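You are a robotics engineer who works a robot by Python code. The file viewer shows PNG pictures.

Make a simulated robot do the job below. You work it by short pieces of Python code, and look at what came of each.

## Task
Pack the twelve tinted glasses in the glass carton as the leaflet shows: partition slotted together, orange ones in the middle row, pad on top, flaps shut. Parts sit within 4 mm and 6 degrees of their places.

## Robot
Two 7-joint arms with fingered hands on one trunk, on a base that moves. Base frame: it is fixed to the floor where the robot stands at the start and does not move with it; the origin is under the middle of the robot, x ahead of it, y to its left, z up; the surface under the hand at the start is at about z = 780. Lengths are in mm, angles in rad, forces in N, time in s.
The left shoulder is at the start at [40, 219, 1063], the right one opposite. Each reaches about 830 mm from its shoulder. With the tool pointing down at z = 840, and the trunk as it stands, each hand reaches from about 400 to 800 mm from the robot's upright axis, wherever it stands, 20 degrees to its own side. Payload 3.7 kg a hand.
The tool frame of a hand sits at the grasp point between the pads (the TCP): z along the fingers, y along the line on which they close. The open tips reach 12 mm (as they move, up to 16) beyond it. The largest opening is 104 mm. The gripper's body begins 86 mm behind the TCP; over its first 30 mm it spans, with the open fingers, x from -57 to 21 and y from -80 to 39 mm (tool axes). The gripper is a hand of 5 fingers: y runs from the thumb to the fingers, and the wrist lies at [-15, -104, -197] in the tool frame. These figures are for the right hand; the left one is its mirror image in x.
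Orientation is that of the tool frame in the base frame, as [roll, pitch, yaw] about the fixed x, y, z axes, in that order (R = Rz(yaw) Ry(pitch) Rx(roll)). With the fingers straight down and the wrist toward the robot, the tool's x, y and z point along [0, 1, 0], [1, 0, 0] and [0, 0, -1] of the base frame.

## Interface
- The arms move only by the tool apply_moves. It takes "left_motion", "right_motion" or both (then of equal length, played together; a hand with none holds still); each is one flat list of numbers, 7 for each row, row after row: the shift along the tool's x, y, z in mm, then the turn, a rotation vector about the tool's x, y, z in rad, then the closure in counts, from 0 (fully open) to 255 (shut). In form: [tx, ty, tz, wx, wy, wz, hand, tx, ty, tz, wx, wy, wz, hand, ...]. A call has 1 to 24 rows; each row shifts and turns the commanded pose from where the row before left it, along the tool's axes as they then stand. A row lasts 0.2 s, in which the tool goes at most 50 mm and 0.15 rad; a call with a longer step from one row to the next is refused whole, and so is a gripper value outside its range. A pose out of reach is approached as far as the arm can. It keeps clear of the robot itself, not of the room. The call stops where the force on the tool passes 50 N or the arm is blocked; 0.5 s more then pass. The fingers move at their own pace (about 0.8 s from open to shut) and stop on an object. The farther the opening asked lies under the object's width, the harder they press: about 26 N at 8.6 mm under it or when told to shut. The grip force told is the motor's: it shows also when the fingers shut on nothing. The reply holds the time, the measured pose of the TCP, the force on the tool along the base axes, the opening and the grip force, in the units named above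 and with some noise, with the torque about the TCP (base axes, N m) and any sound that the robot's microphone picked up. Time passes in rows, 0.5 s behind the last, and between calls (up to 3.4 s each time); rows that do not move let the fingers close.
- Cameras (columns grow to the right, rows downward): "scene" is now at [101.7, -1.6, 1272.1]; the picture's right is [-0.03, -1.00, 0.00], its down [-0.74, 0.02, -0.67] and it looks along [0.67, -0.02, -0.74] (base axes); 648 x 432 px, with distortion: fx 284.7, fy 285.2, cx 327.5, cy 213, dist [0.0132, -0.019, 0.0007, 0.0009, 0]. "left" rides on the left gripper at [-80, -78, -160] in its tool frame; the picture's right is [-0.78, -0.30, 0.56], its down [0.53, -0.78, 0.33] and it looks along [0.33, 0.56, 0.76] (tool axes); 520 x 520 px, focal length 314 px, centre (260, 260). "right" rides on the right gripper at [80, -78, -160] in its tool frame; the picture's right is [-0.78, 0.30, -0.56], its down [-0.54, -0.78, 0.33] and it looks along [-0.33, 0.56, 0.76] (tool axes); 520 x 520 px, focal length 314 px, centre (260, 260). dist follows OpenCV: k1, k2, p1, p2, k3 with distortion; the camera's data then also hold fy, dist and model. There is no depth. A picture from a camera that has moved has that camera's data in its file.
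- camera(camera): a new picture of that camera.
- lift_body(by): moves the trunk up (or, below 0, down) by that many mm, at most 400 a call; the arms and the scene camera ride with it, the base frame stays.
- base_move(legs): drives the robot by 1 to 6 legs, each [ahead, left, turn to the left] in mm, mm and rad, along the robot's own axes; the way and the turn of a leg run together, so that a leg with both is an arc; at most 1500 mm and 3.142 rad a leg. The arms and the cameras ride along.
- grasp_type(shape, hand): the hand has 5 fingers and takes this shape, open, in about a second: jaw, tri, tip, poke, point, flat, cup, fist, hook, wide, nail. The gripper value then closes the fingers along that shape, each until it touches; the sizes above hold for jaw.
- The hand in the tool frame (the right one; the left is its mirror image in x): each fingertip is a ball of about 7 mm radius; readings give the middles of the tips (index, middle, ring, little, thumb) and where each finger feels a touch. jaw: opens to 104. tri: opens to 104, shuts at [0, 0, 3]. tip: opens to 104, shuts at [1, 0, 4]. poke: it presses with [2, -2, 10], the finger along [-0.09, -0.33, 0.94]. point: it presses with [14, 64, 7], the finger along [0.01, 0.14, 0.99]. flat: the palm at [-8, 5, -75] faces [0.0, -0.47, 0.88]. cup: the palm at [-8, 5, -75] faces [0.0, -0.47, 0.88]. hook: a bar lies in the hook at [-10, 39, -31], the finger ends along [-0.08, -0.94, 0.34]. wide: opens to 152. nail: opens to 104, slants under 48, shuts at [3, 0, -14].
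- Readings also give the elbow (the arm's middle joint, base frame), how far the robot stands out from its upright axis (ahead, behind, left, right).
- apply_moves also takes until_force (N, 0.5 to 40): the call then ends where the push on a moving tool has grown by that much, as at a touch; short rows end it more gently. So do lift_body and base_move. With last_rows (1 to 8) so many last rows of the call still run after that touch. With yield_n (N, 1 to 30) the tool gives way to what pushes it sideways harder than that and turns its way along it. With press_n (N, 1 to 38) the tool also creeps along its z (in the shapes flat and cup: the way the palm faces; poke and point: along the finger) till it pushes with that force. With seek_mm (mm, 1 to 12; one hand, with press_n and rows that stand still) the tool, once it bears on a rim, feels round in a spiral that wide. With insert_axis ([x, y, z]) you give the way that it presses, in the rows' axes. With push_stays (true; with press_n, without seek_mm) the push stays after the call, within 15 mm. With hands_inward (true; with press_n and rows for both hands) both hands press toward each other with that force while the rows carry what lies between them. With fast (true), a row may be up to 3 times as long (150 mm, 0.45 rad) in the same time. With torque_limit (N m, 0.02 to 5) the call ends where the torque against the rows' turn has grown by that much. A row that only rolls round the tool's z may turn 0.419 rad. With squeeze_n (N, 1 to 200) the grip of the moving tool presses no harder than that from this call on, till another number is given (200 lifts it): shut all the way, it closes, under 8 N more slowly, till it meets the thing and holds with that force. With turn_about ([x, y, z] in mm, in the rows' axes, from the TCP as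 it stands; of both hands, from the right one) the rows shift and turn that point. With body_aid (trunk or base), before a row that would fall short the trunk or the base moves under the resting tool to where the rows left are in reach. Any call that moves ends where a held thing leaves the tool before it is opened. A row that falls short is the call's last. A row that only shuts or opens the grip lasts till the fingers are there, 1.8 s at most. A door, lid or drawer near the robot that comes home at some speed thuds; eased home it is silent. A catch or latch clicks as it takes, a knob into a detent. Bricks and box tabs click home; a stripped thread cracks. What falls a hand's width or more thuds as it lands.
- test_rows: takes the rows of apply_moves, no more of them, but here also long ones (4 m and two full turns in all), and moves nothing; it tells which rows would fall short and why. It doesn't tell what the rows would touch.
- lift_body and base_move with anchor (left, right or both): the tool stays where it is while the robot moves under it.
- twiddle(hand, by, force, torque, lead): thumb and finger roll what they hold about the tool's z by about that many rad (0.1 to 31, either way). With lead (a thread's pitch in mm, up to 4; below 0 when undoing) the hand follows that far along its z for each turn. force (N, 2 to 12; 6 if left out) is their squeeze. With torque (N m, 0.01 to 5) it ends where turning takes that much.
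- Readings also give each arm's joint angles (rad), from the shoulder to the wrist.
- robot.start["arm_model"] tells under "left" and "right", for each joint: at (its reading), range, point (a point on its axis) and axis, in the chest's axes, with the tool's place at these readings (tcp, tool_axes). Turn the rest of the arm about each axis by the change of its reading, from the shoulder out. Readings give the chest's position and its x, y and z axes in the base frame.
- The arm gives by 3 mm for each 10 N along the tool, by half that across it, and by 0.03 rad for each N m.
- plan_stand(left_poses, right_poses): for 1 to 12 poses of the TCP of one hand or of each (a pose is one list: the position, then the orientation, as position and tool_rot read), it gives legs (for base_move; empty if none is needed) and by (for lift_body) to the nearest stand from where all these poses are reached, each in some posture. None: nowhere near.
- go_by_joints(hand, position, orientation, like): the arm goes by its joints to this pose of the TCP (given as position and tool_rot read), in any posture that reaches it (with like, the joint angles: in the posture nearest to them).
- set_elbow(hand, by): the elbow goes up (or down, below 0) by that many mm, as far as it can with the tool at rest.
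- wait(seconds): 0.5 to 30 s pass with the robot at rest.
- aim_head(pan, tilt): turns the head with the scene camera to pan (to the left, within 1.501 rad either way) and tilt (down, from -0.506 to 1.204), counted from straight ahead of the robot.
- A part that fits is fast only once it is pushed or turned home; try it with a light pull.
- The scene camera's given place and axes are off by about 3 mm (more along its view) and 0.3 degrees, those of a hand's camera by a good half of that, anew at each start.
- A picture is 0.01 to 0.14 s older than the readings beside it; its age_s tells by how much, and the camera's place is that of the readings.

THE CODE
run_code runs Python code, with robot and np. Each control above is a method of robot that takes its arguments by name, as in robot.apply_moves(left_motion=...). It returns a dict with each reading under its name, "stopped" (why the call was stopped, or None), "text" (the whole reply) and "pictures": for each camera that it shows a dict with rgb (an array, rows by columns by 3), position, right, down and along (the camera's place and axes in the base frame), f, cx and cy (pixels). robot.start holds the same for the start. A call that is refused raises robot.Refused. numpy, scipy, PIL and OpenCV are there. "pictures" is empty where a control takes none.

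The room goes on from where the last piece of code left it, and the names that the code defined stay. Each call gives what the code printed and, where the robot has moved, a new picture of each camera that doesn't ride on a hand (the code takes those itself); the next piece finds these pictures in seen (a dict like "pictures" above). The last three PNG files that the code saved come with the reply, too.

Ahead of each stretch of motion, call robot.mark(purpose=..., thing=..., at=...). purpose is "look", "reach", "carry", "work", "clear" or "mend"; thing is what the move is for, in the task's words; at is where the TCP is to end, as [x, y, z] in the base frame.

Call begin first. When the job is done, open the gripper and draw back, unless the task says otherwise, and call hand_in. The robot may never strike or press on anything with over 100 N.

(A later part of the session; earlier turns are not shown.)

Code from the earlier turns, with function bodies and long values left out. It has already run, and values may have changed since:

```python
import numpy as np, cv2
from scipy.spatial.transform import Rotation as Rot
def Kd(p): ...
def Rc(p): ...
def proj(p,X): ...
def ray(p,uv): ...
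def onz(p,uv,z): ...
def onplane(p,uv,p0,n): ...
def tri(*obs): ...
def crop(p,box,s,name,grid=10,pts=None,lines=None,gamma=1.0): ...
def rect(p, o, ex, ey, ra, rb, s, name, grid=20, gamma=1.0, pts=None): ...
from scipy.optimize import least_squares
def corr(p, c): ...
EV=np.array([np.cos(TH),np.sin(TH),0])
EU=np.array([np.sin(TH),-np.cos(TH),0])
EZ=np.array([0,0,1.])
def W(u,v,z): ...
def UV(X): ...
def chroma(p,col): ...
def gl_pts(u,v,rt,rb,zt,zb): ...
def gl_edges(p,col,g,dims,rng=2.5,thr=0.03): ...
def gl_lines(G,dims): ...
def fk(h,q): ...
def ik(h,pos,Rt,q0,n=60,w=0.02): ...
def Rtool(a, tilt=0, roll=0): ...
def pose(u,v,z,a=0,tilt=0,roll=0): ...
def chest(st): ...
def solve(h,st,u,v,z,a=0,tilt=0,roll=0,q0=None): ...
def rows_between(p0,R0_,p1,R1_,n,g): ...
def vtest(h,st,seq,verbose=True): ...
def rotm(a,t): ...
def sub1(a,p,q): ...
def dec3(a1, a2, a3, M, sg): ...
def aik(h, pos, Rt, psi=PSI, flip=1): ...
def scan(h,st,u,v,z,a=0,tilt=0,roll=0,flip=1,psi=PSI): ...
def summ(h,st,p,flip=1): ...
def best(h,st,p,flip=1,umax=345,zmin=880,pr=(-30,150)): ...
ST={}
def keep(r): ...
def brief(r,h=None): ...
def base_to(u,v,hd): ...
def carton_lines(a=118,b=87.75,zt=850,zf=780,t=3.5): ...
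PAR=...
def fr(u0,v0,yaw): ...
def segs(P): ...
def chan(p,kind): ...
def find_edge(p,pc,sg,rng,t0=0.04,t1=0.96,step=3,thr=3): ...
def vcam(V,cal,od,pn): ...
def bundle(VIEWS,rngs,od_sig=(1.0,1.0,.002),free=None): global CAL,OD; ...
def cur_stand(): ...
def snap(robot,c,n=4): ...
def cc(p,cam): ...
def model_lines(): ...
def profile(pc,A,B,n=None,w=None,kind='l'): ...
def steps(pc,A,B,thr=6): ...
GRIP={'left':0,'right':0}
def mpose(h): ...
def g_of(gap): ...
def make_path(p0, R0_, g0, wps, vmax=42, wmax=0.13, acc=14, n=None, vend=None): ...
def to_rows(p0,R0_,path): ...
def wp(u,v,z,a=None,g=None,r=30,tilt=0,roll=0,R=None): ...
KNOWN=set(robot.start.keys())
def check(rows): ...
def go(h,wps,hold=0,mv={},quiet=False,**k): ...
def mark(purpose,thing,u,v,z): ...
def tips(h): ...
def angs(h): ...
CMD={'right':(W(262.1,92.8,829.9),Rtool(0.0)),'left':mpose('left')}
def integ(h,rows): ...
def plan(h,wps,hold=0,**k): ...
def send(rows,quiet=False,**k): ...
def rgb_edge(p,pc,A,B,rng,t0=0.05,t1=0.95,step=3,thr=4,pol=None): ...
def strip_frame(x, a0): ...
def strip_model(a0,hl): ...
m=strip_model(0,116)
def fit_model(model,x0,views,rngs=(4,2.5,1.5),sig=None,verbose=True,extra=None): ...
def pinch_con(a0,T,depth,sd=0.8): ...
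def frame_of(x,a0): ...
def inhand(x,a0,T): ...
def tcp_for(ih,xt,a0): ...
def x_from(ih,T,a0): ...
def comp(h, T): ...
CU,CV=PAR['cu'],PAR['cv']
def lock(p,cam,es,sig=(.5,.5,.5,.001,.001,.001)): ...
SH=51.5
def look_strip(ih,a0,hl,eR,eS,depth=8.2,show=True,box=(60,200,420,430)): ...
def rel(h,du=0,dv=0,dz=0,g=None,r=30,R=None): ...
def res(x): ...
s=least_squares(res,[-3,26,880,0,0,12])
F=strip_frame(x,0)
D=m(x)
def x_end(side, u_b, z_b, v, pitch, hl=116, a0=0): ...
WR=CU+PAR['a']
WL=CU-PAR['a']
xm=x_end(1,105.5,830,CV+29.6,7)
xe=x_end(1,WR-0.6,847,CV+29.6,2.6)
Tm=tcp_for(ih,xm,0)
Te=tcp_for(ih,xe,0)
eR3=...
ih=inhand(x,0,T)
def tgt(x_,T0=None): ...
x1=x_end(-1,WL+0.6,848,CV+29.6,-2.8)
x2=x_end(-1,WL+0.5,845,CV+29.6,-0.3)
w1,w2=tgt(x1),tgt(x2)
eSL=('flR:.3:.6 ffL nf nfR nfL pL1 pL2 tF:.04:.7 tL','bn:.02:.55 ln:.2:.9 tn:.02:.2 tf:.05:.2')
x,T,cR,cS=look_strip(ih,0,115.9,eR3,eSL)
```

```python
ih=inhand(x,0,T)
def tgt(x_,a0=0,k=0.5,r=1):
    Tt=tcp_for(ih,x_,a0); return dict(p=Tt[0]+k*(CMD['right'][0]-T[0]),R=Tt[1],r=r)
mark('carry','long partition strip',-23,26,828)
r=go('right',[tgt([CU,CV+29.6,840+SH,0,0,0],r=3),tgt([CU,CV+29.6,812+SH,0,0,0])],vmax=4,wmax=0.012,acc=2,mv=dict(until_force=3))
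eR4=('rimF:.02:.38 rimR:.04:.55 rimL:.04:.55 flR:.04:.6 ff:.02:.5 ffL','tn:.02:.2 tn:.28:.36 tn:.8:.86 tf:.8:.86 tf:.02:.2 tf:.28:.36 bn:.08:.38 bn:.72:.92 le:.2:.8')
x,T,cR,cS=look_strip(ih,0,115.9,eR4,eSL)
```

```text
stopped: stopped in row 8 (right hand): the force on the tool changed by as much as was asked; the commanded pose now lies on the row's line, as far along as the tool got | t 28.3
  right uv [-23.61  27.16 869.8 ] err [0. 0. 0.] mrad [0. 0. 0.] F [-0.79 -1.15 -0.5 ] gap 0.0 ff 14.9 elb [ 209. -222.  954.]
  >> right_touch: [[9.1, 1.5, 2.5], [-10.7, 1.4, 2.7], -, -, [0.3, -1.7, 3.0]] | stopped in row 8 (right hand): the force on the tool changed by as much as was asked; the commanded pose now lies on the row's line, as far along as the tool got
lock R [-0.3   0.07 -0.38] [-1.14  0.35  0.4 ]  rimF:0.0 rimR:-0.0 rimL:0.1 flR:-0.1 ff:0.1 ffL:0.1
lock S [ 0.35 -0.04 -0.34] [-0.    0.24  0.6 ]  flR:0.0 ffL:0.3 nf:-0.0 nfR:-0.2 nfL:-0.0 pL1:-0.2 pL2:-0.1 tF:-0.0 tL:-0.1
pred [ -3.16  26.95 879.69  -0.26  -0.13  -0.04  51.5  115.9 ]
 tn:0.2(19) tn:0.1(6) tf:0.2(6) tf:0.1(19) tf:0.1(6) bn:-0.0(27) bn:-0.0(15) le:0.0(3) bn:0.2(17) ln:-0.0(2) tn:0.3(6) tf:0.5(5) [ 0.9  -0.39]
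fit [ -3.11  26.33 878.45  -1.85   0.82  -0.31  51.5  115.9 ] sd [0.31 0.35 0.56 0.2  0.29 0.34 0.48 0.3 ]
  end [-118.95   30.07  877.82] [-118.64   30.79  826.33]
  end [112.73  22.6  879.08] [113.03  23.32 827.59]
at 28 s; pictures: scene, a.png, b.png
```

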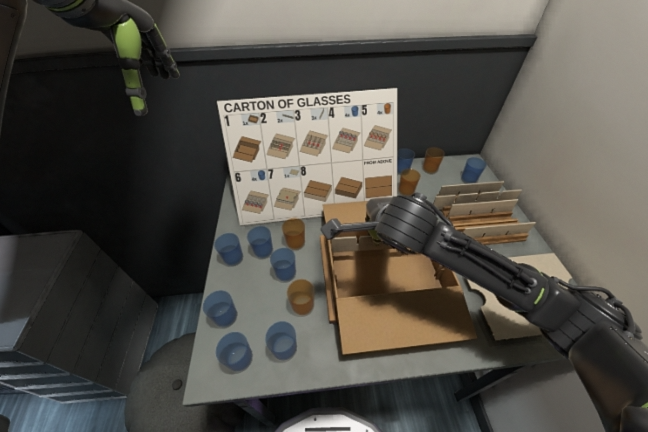

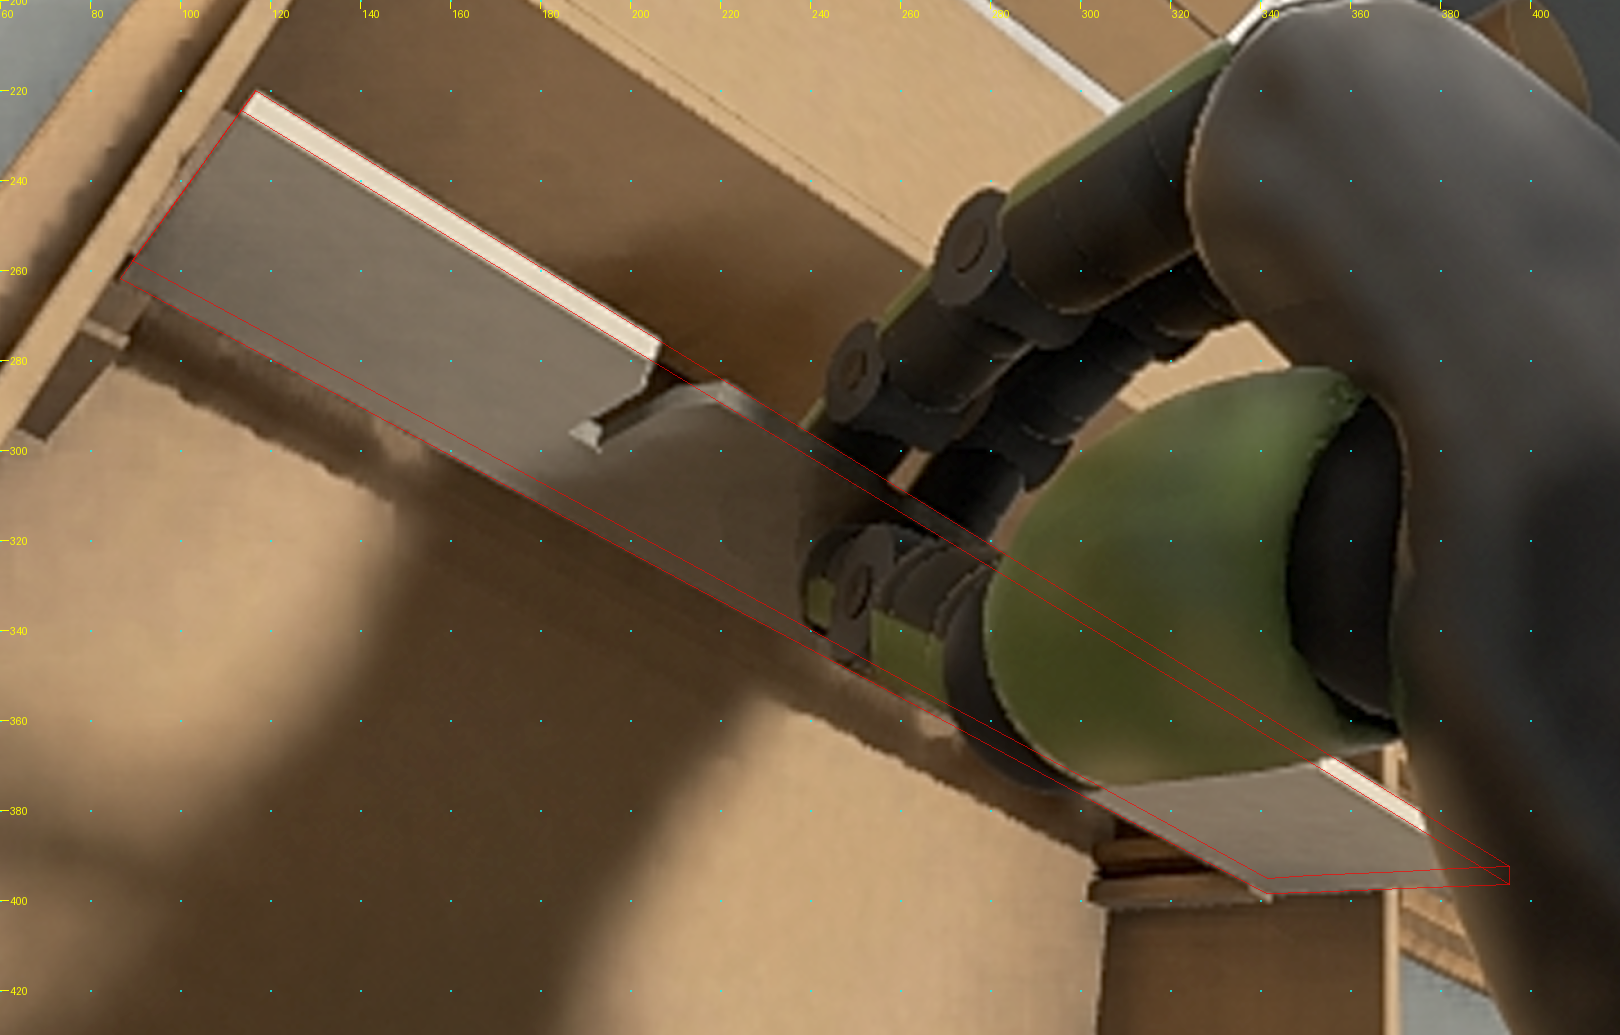

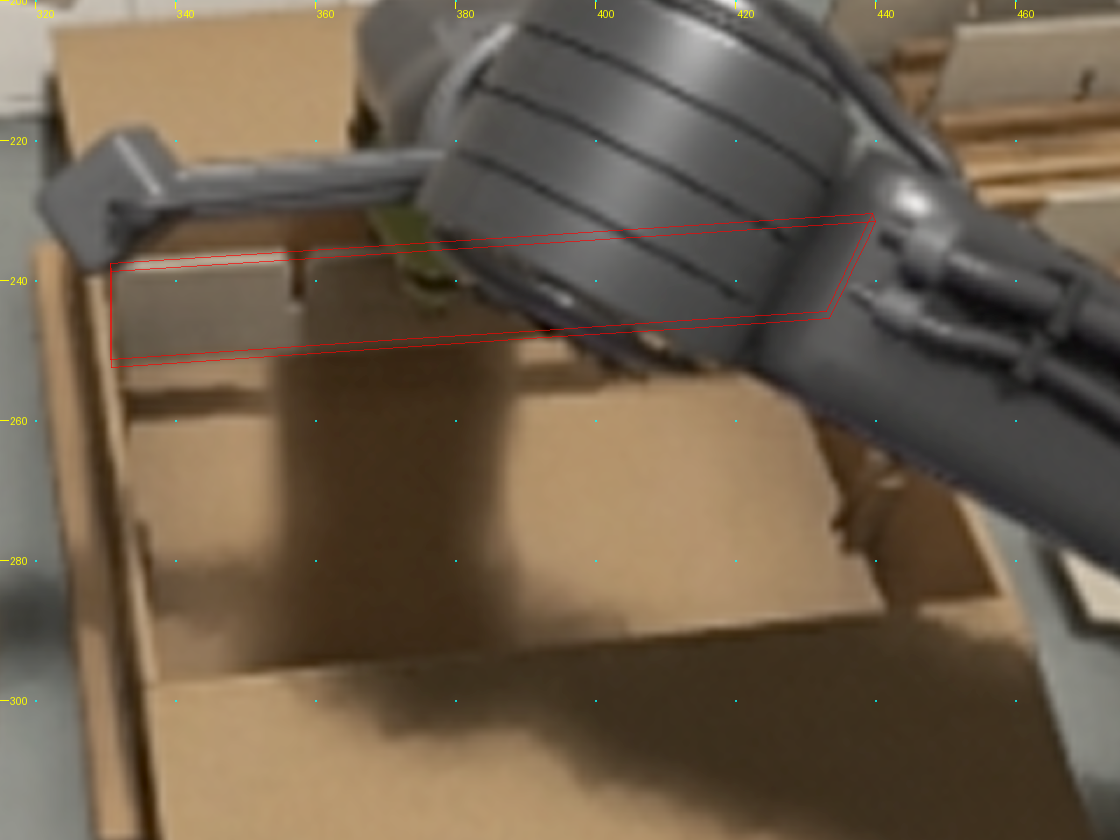

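```python
ih=inhand(x,0,T)
mark('mend','long partition strip',-23,26,872)
r=go('right',[tgt([CU,CV+29.6,829.5+SH,-0.3,0,0])],vmax=4,wmax=0.012,acc=2,hold=1)
x,T,cR,cS=look_strip(ih,0,115.9,eR4,eSL)
```

```text
stopped: None | t 29.4
  right uv [-24.71  25.16 872.6 ] err [-0.51 -0.83  0.14] mrad [ 3.46 -1.01  0.18] F [-0.56 -0.17  0.7 ] gap 0.0 ff 14.9 elb [ 213. -219.  958.]
  >> right_touch: [[8.7, 0.4, 2.9], [-9.6, 2.8, 2.9], -, -, [0.1, -2.2, 3.0]]
lock R [ 0.28 -0.98  0.18] [-0.35  0.32  0.79]  rimF:0.2 rimR:0.0 rimL:0.1 flR:-0.0 ff:0.1 ffL:0.1
lock S [ 0.34 -0.02 -0.35] [-0.   0.2  0.6]  flR:-0.1 ffL:0.2 nf:-0.1 nfR:-0.1 nfL:0.0 pL1:-0.2 pL2:-0.2 tF:0.0 tL:-0.2
pred [ -4.15  24.98 881.16  -0.29   0.2   -0.06  51.5  115.9 ]
 tn:0.2(19) tn:0.0(5) tn:0.1(6) tf:0.1(6) tf:0.2(19) tf:0.0(7) bn:-0.0(27) bn:-0.1(15) le:-0.0(3) bn:0.3(18) ln:-0.4(2) tn:0.2(6) tf:0.7(5) [ 0.85 -0.54]
fit [ -4.3   24.89 881.39  -0.47   0.44  -0.37  51.47 115.9 ] sd [0.31 0.34 0.57 0.21 0.28 0.37 0.48 0.3 ]
  end [-120.2    25.84  880.64] [-119.86   26.24  829.18]
  end [111.59  23.94 882.14] [111.93  24.33 830.67]
at 29 s; pictures: scene, a.png, b.png
```

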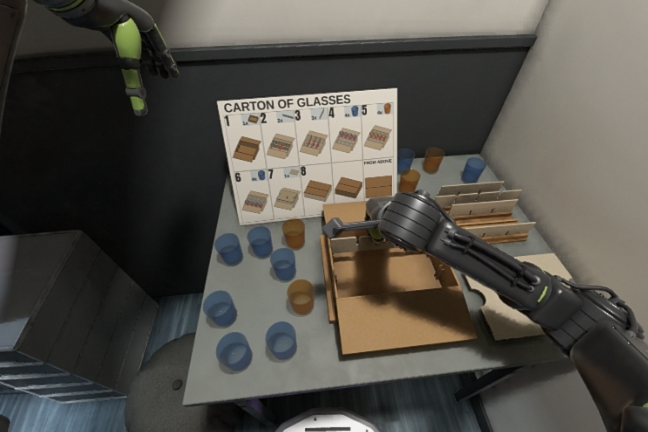

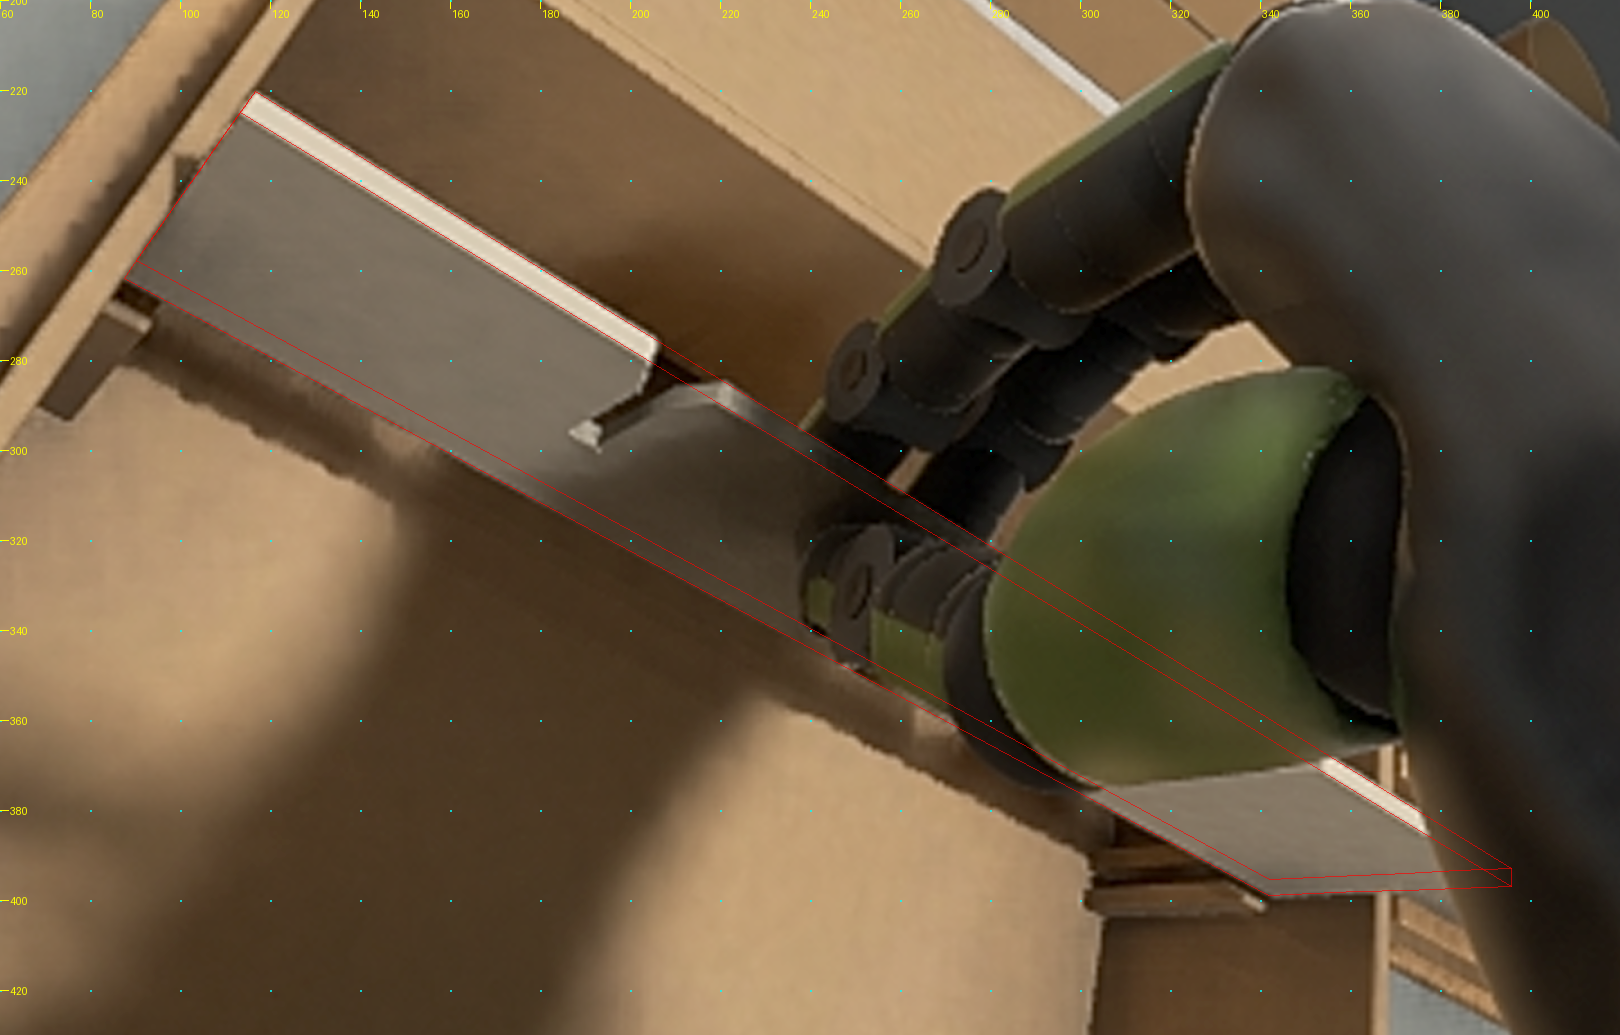

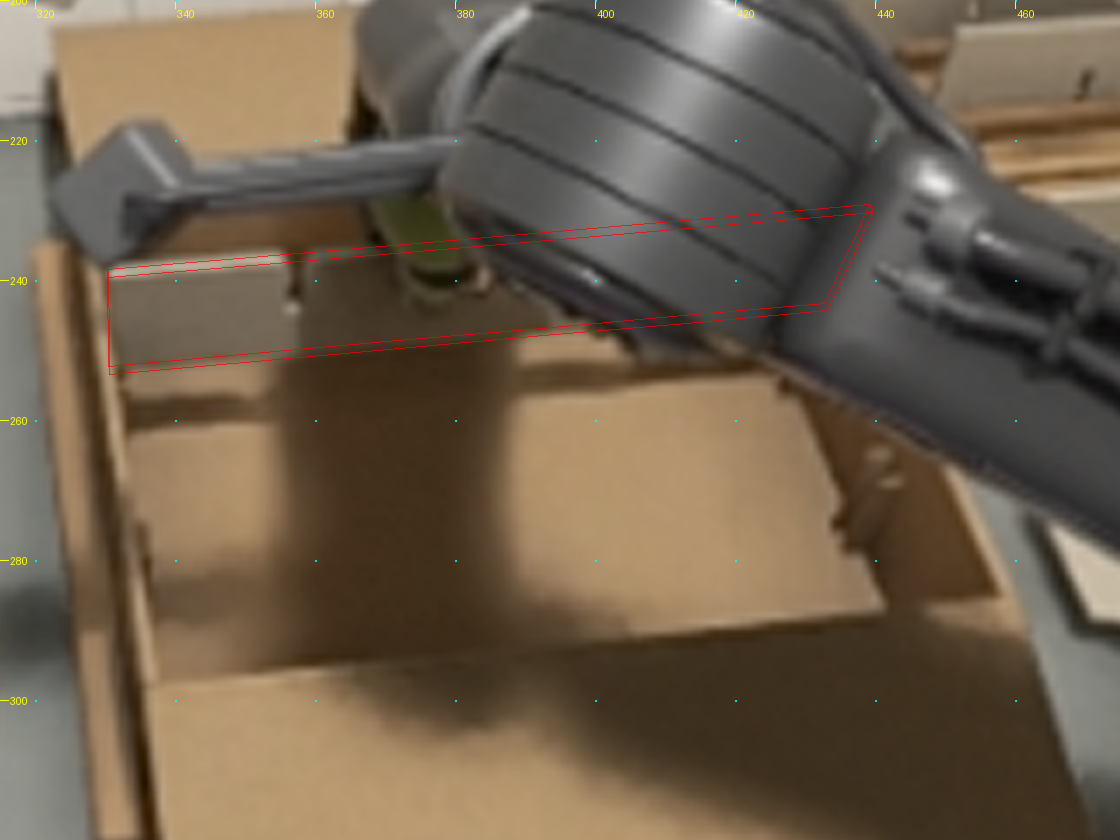

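```python
ih=inhand(x,0,T)
mark('carry','long partition strip',-24,26,828)
r=go('right',[tgt([CU,CV+29.4,827+SH,0,0.2,0],r=1),tgt([CU,CV+29.4,784.5+SH,0,0.2,0])],vmax=4.5,wmax=0.012,acc=1.5,mv=dict(until_force=3))
x,T,cR,cS=look_strip(ih,0,115.9,('rimF:.02:.38 rimR:.04:.45 rimL:.04:.55 ff:.02:.4 ffL','tn:.02:.2 tn:.28:.36 tn:.8:.86 tf:.8:.86 tf:.02:.2 tf:.28:.36 bn:.1:.38 bn:.72:.9'),eSL)
```

```text
stopped: None | t 32.5
  right uv [-24.72  26.4  825.7 ] err [-0.88  0.29 -1.57] mrad [ 3.56  1.59 -1.29] F [ 0.17 -0.56  0.2 ] gap 0.1 ff 15.1 elb [ 215. -239.  939.]
  >> right_touch: [[7.9, 1.9, 3.3], [-10.4, 1.2, 3.0], -, -, [-0.1, -2.6, 2.2]]
lock R [ 0.28 -0.05  0.96] [-1.69  0.12  1.16]  rimF:0.2 rimR:-0.1 rimL:0.1 ff:0.2 ffL:0.1
lock S [ 0.28 -0.19 -0.22] [0.06 0.   0.19]  ffL:0.2 nf:0.1 nfR:-0.2 nfL:0.0 pL1:-0.2 pL2:0.3 tF:-0.2 tL:-0.1
pred [ -4.24  26.28 834.32  -0.07   0.4    0.09  51.5  115.9 ]
 tn:0.1(19) tn:0.2(2) tn:0.2(6) tf:0.2(6) tf:0.1(19) tf:0.1(7) bn:-0.0(20) bn:0.0(15) bn:-0.0(9) ln:-0.0(3) tn:0.3(3) tf:0.9(3) [-0.32 -0.87]
fit [ -4.97  26.7  834.62  -0.04   1.2    0.    51.58 115.9 ] sd [0.58 0.35 0.59 0.24 0.28 0.41 0.49 0.3 ]
  end [-120.88   26.79  834.63] [-120.88   27.87  783.06]
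  end [110.93  26.61 834.62] [110.93  27.69 783.04]
at 33 s; pictures: scene, a.png, b.png
```

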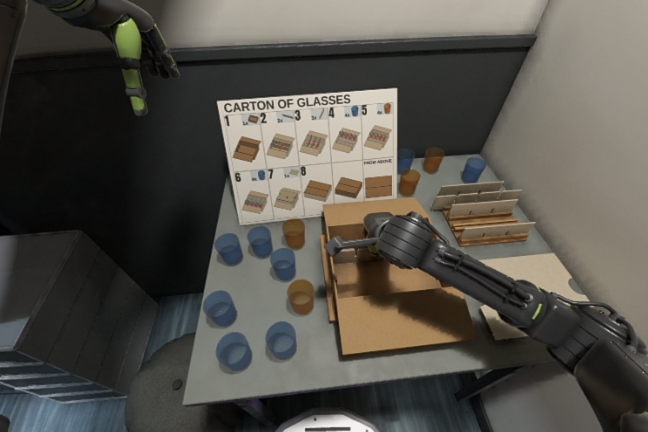

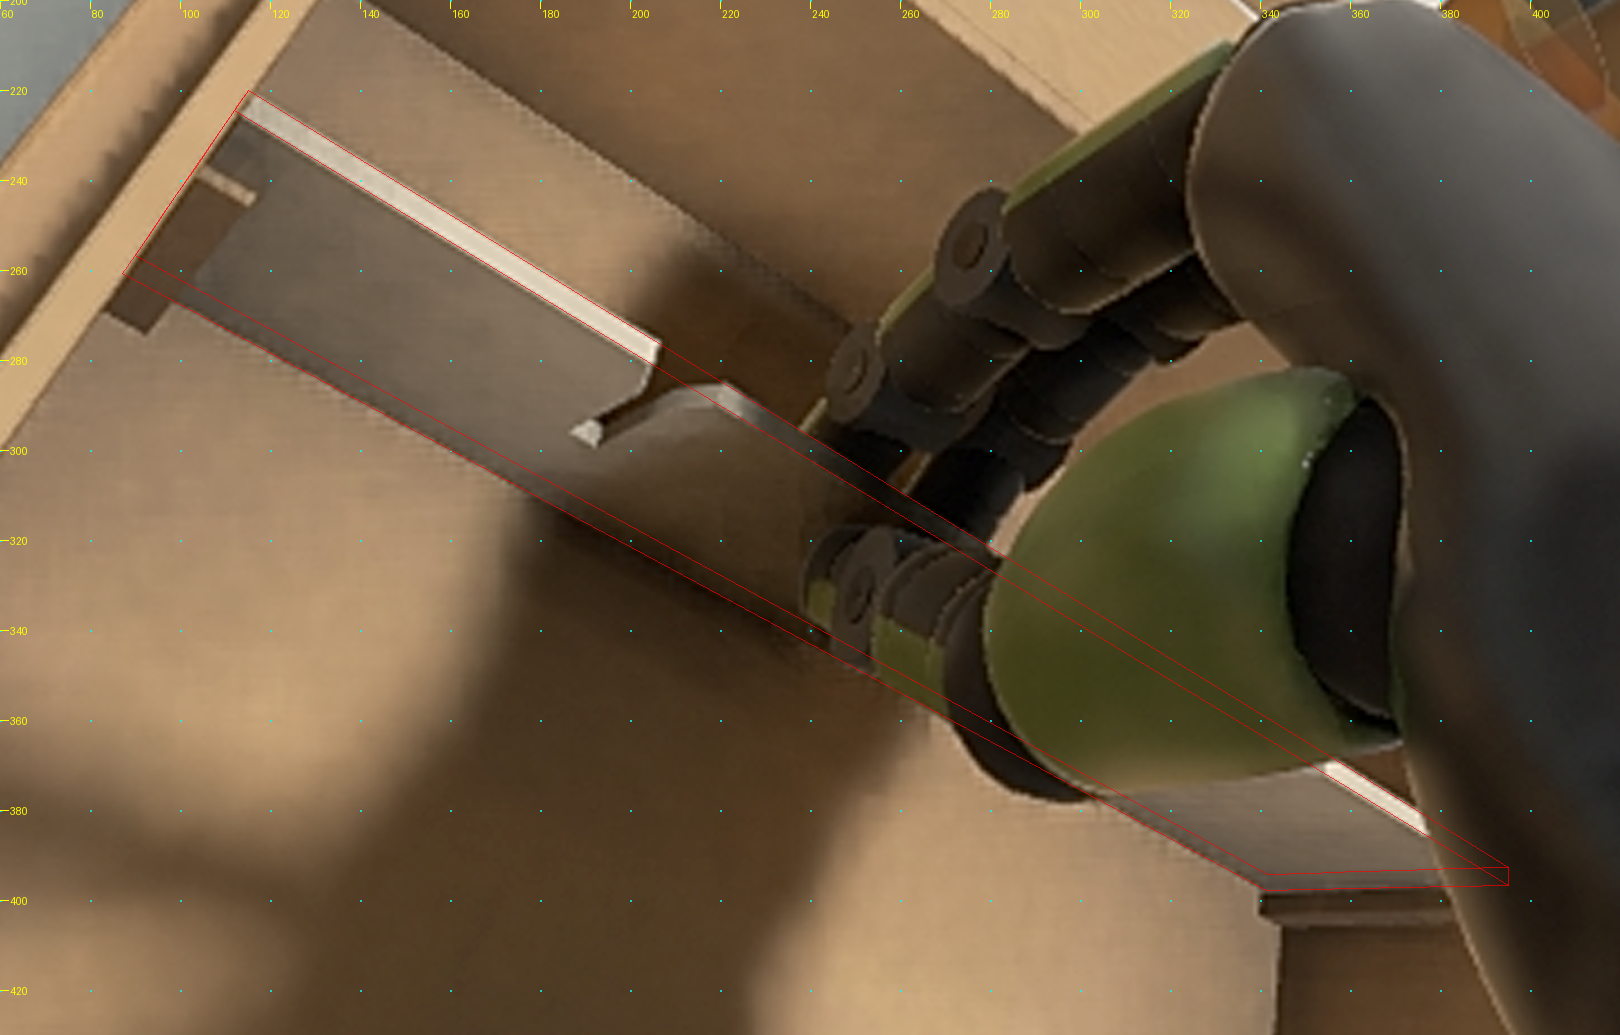

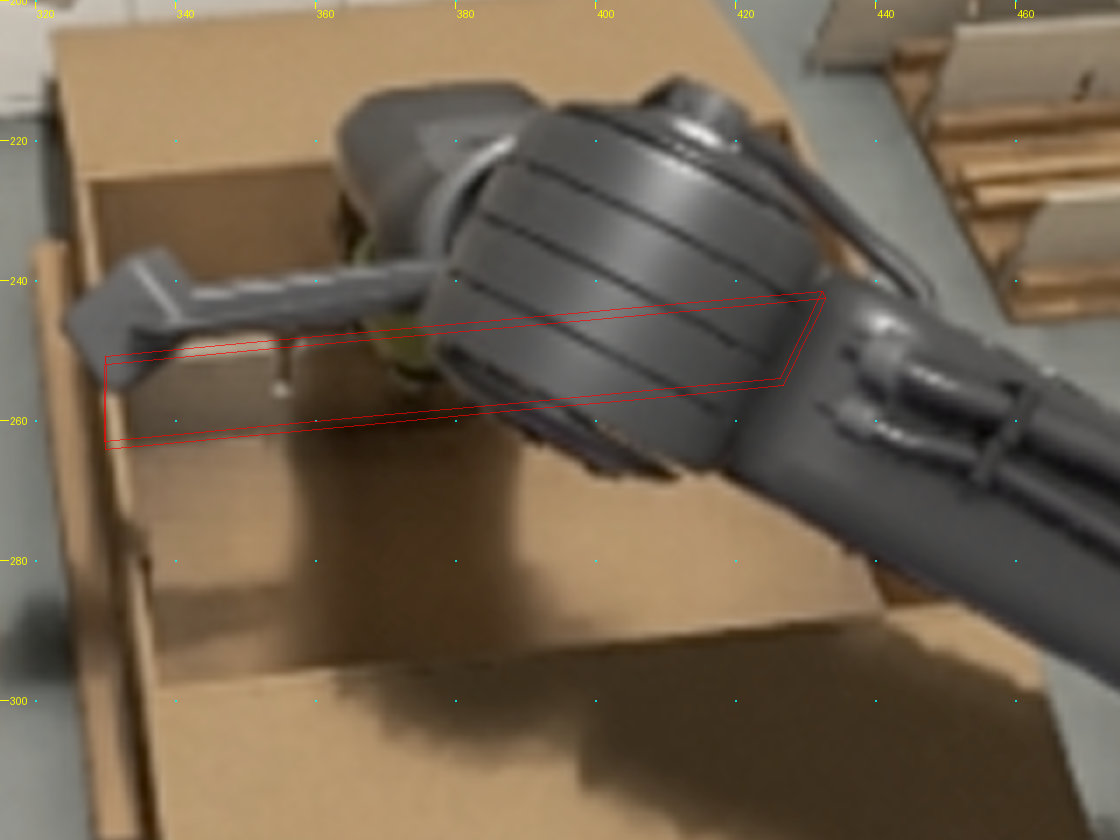

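```python
r=go('right',[rel('right',0.4,0,-5)],vmax=1.5,acc=1.5,mv=dict(until_force=2.5))
```

```text
stopped: stopped in row 4 (right hand): the force on the tool changed by as much as was asked; the commanded pose now lies on the row's line, as far along as the tool got | t 34.0
  right uv [-22.36  25.94 825.4 ] err [0. 0. 0.] mrad [0. 0. 0.] F [0.07 0.7  1.3 ] gap 0.2 ff 14.9 elb [ 217. -240.  938.]
  >> right_touch: [[8.5, 1.2, 2.0], [-10.2, 0.8, 3.1], -, -, [0.8, -1.5, 3.1]] | stopped in row 4 (right hand): the force on the tool changed by as much as was asked; the commanded pose now lies on the row's line, as far along as the tool got
at 34 s; pictures: scene
```

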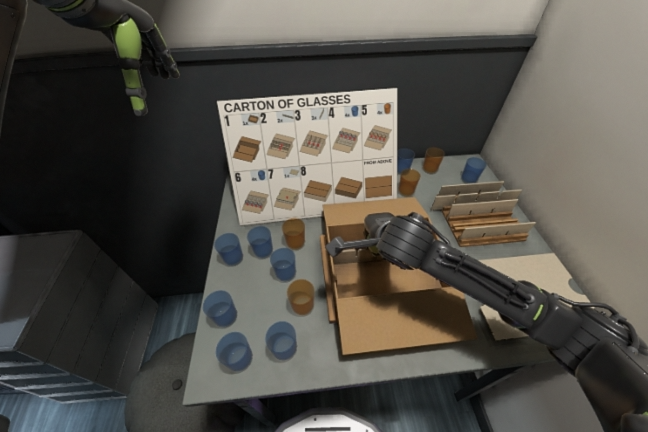

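```python
CMD['right']=(W(-23.5,26.1,825.4),CMD['right'][1])
def send(rows,quiet=False,**k):
    n=len(next(iter(rows.values())))//7; r=None
    for i in range(0,n,24):
        part={h:v[7*i:7*(i+24)] for h,v in rows.items()}
        r=keep(robot.apply_moves(**{h+'_motion':v for h,v in part.items()},**k))
        for h,v in part.items():
            tr=[CMD[h]]; gs=[GRIP[h]]
            for j in range(0,len(v),7): integ(h,v[j:j+7]); tr.append(CMD[h]); gs.append(v[j+6])
            GRIP[h]=v[-1]
            if 'press_n' in k or 'yield_n' in k: CMD[h]=mpose(h)
            elif r['stopped']:
                p,R_=mpose(h)
                if "on the row's line" in r['stopped']:
                    best_=None
                    for (a,Ra),(b,Rb),g in zip(tr[:-1],tr[1:],gs[1:]):
                        d=b-a; t=np.clip((p-a)@d/max(d@d,1e-9),0,1); e=np.linalg.norm(a+t*d-p)
                        if best_ is None or e<best_[0]: best_=(e,a+t*d,Ra@Rot.from_rotvec(t*Rot.from_matrix(Ra.T@Rb).as_rotvec()).as_matrix(),g)
                    CMD[h]=best_[1:3]; GRIP[h]=best_[3]
                else: CMD[h]=(p,R_)
        if r['stopped']: break
    if not quiet:
        print('stopped:',(r['stopped'] or '')[:110],'| t',r.get('clock'))
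        for h in rows:
            p,R_=mpose(h); e=Rot.from_matrix(R_@CMD[h][1].T).as_rotvec()
            print(' ',h,'uv',UV(p),'err',UV(p)-UV(CMD[h][0]),'mrad',1000*np.array([e@EU,e@EV,e[2]]),'F',np.array([np.dot(r[h+'_ft_force'],a) for a in(EU,EV,EZ)]),'gap',r[h+'_finger_gap'],'ff',r[h+'_finger_force'],'elb',UV(r[h+'_elbow']).round())
        extra=[l for l in r['text'].split('\n') if not l.split(':')[0].strip() in KNOWN and 'joints allow' not in l and not l.startswith('stopped in')]
        if extra: print('  >>',' | '.join(extra))
    return r
def grip(h,g,**k): return send({h:[0,0,0,0,0,0,float(g)]},**k)
mark('clear','long partition strip',-23,26,880)
r=grip('right',g_of(11),quiet=True); print(r['right_finger_gap'],r['clock'])
mark('reach','long partition strip',268,162.5,832)
r=go('right',[wp(-23.5,26,888,r=25),wp(240,150,895,0,r=50),wp(268,162.5,853)])
R6=snap(robot,'right',3); S6=snap(robot,'scene',3)
crop(cc(R6,'R'),(0,100,400,500),3.5,'a.png',lines=model_lines(),gamma=0.8,grid=20)
crop(cc(S6,'S'),(315,160,555,320),7,'b.png',gamma=0.7,lines=model_lines())
```

```text
11.8 35.3
stopped:  | t 38.9
  right uv [265.32 161.01 852.6 ] err [-2.68 -1.49 -0.4 ] mrad [-4.58  3.01 -5.41] F [0.43 0.51 0.1 ] gap 12.4 ff 0.0 elb [ 281. -237. 1013.]
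at 39 s; pictures: scene, a.png, b.png
```

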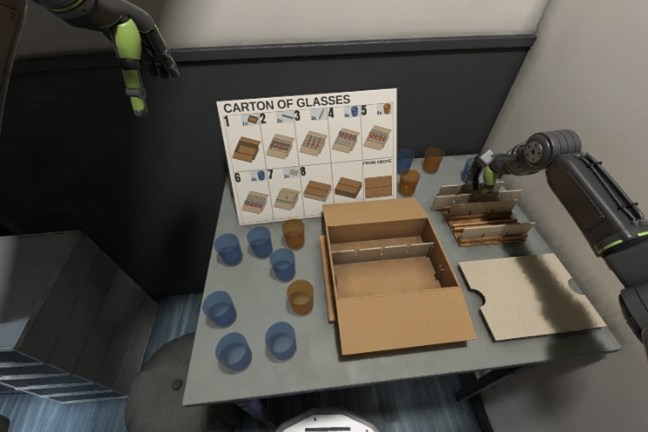

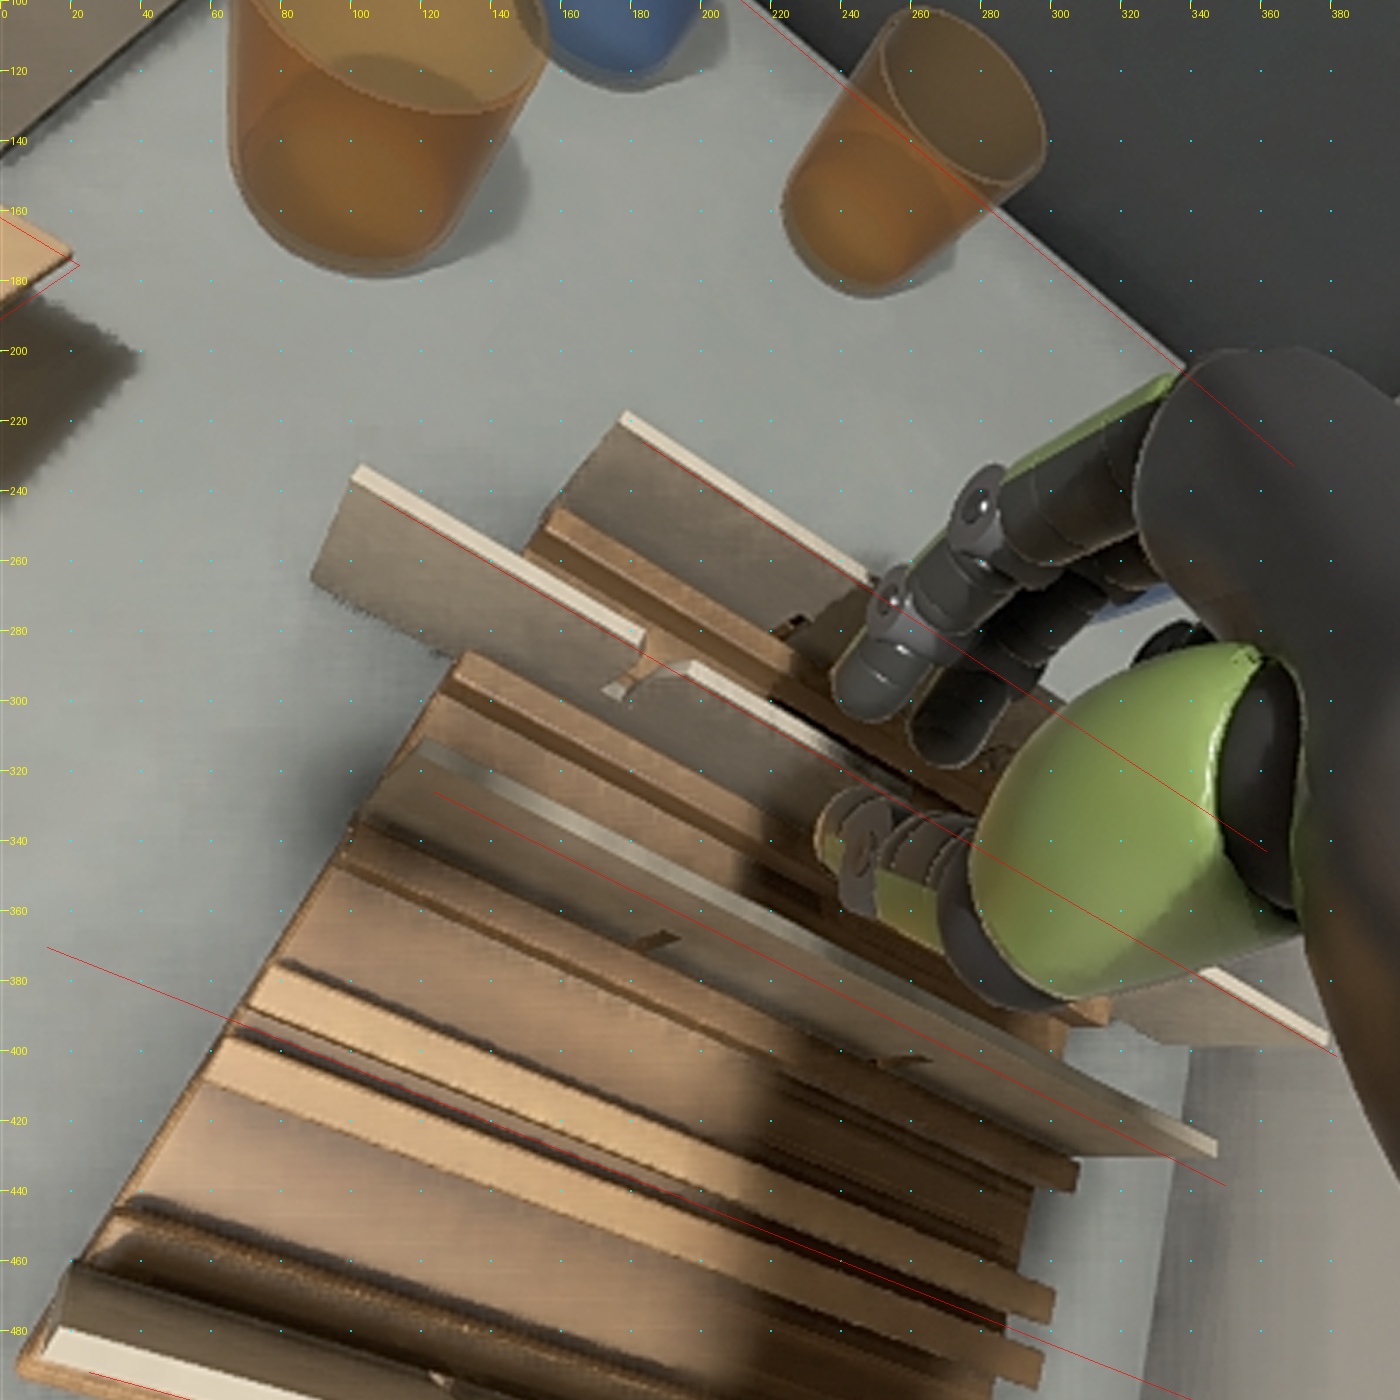

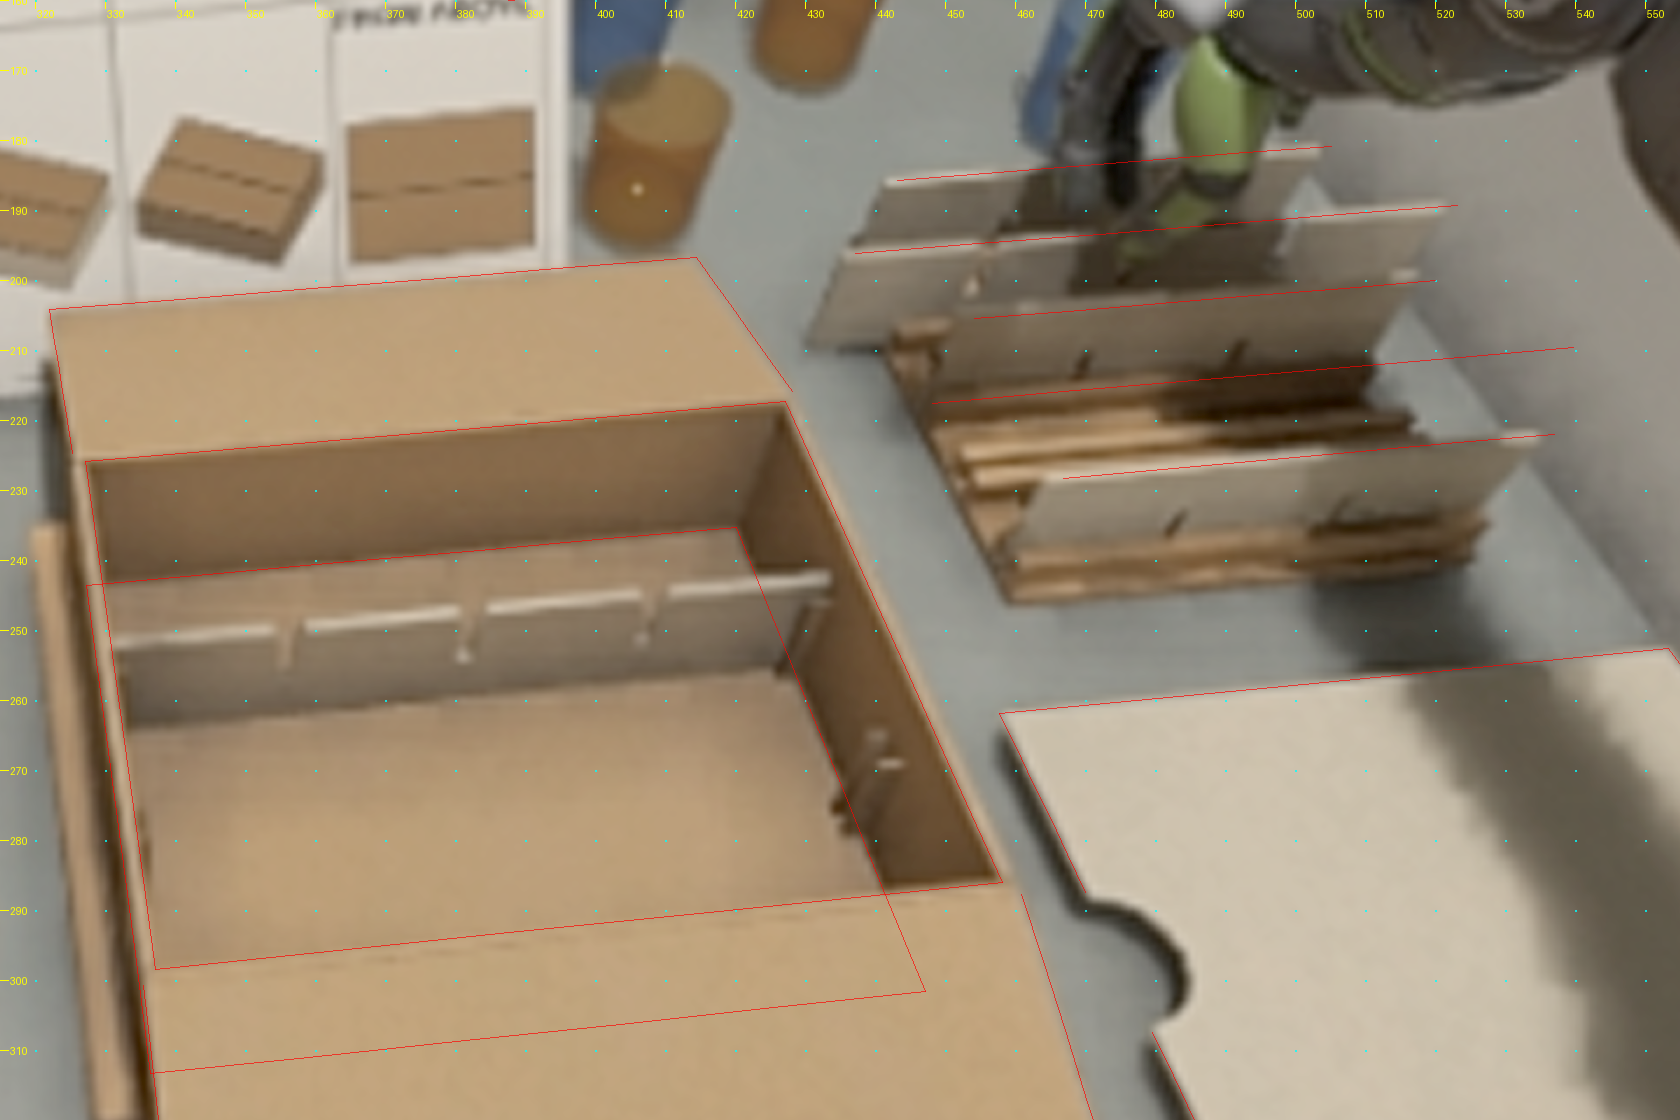

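```python
r=go('right',[wp(268,163.8,845,0,g=g_of(9),r=3),wp(268,163.8,831)],vmax=9,acc=6,mv=dict(until_force=5))
if not r['stopped']:
    r=grip('right',255,squeeze_n=22); print(ST['right_fingertips'])
    Tp=mpose('right'); R7=snap(robot,'right',3)
    crop(cc(R7,'R'),(0,150,400,480),4,'a.png',lines=model_lines(),gamma=0.8,grid=20)
```

```text
stopped: stopped in row 4 (right hand): the force on the tool changed by as much as was asked; the commanded pose now l | t 40.4
  right uv [265.02 164.48 841.3 ] err [-2.98  0.68  0.  ] mrad [ 1.6   3.   -2.42] F [-0.17  0.14  1.6 ] gap 9.6 ff 7.2 elb [ 276. -233. 1010.]
  >> right_touch: [[8.5, 2.9, 4.0], [-8.8, 3.5, 4.1], -, -, [1.0, 0.2, 4.0]]
at 40 s; pictures: scene
```

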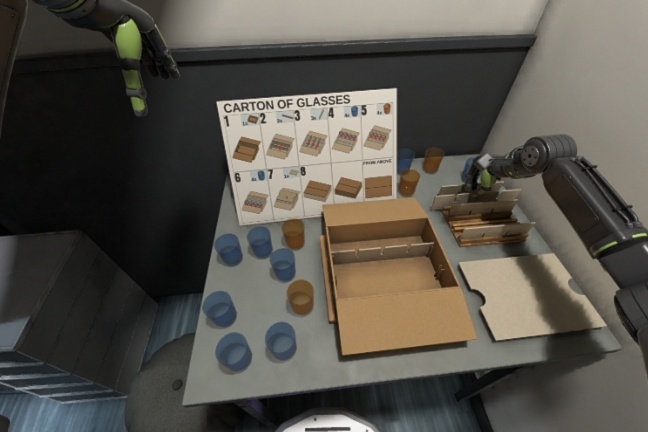

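```python
print(r['text'][r['text'].find('right_position'):r['text'].find('trunk')]); print(GRIP)
R7=snap(robot,'right',3)
p,R_=mpose('right'); tp=[p+R_@np.array(t) for t in ST['right_fingertips']]
crop(cc(R7,'R'),(80,190,380,430),5,'a.png',lines=model_lines(),gamma=0.7,grid=20,pts=tp)
```

```text
right_position: [825.9, -216.2, 841.3]
right_tool_rot: [3.14, -0.003, 1.804]
right_ft_force: [0.1, 0.2, 1.6]
right_torque: [0.03, -0.02, 0.0]
right_finger_gap: 9.6
right_finger_force: 7.2
right_shape: tri
right_fingertips: [[8.1, 8.9, 3.0], [-9.3, 9.4, 1.7], [-24.9, -6.1, -63.3], [-35.8, -6.5, -69.3], [1.0, -4.8, 1.1]]
right_touch: [[8.5, 2.9, 4.0], [-8.8, 3.5, 4.1], -, -, [1.0, 0.2, 4.0]]
right_joint angles: [0.878, 0.764, -0.648, 1.164, 0.939, -1.059, 0.052]
right_elbow: [442.4, -319.5, 1009.8]
right joints allow a turn about the tool's z of: [1.745, -0.873]

{'left': 0, 'right': 232.82608695652175}
at 40 s; pictures: a.png
```

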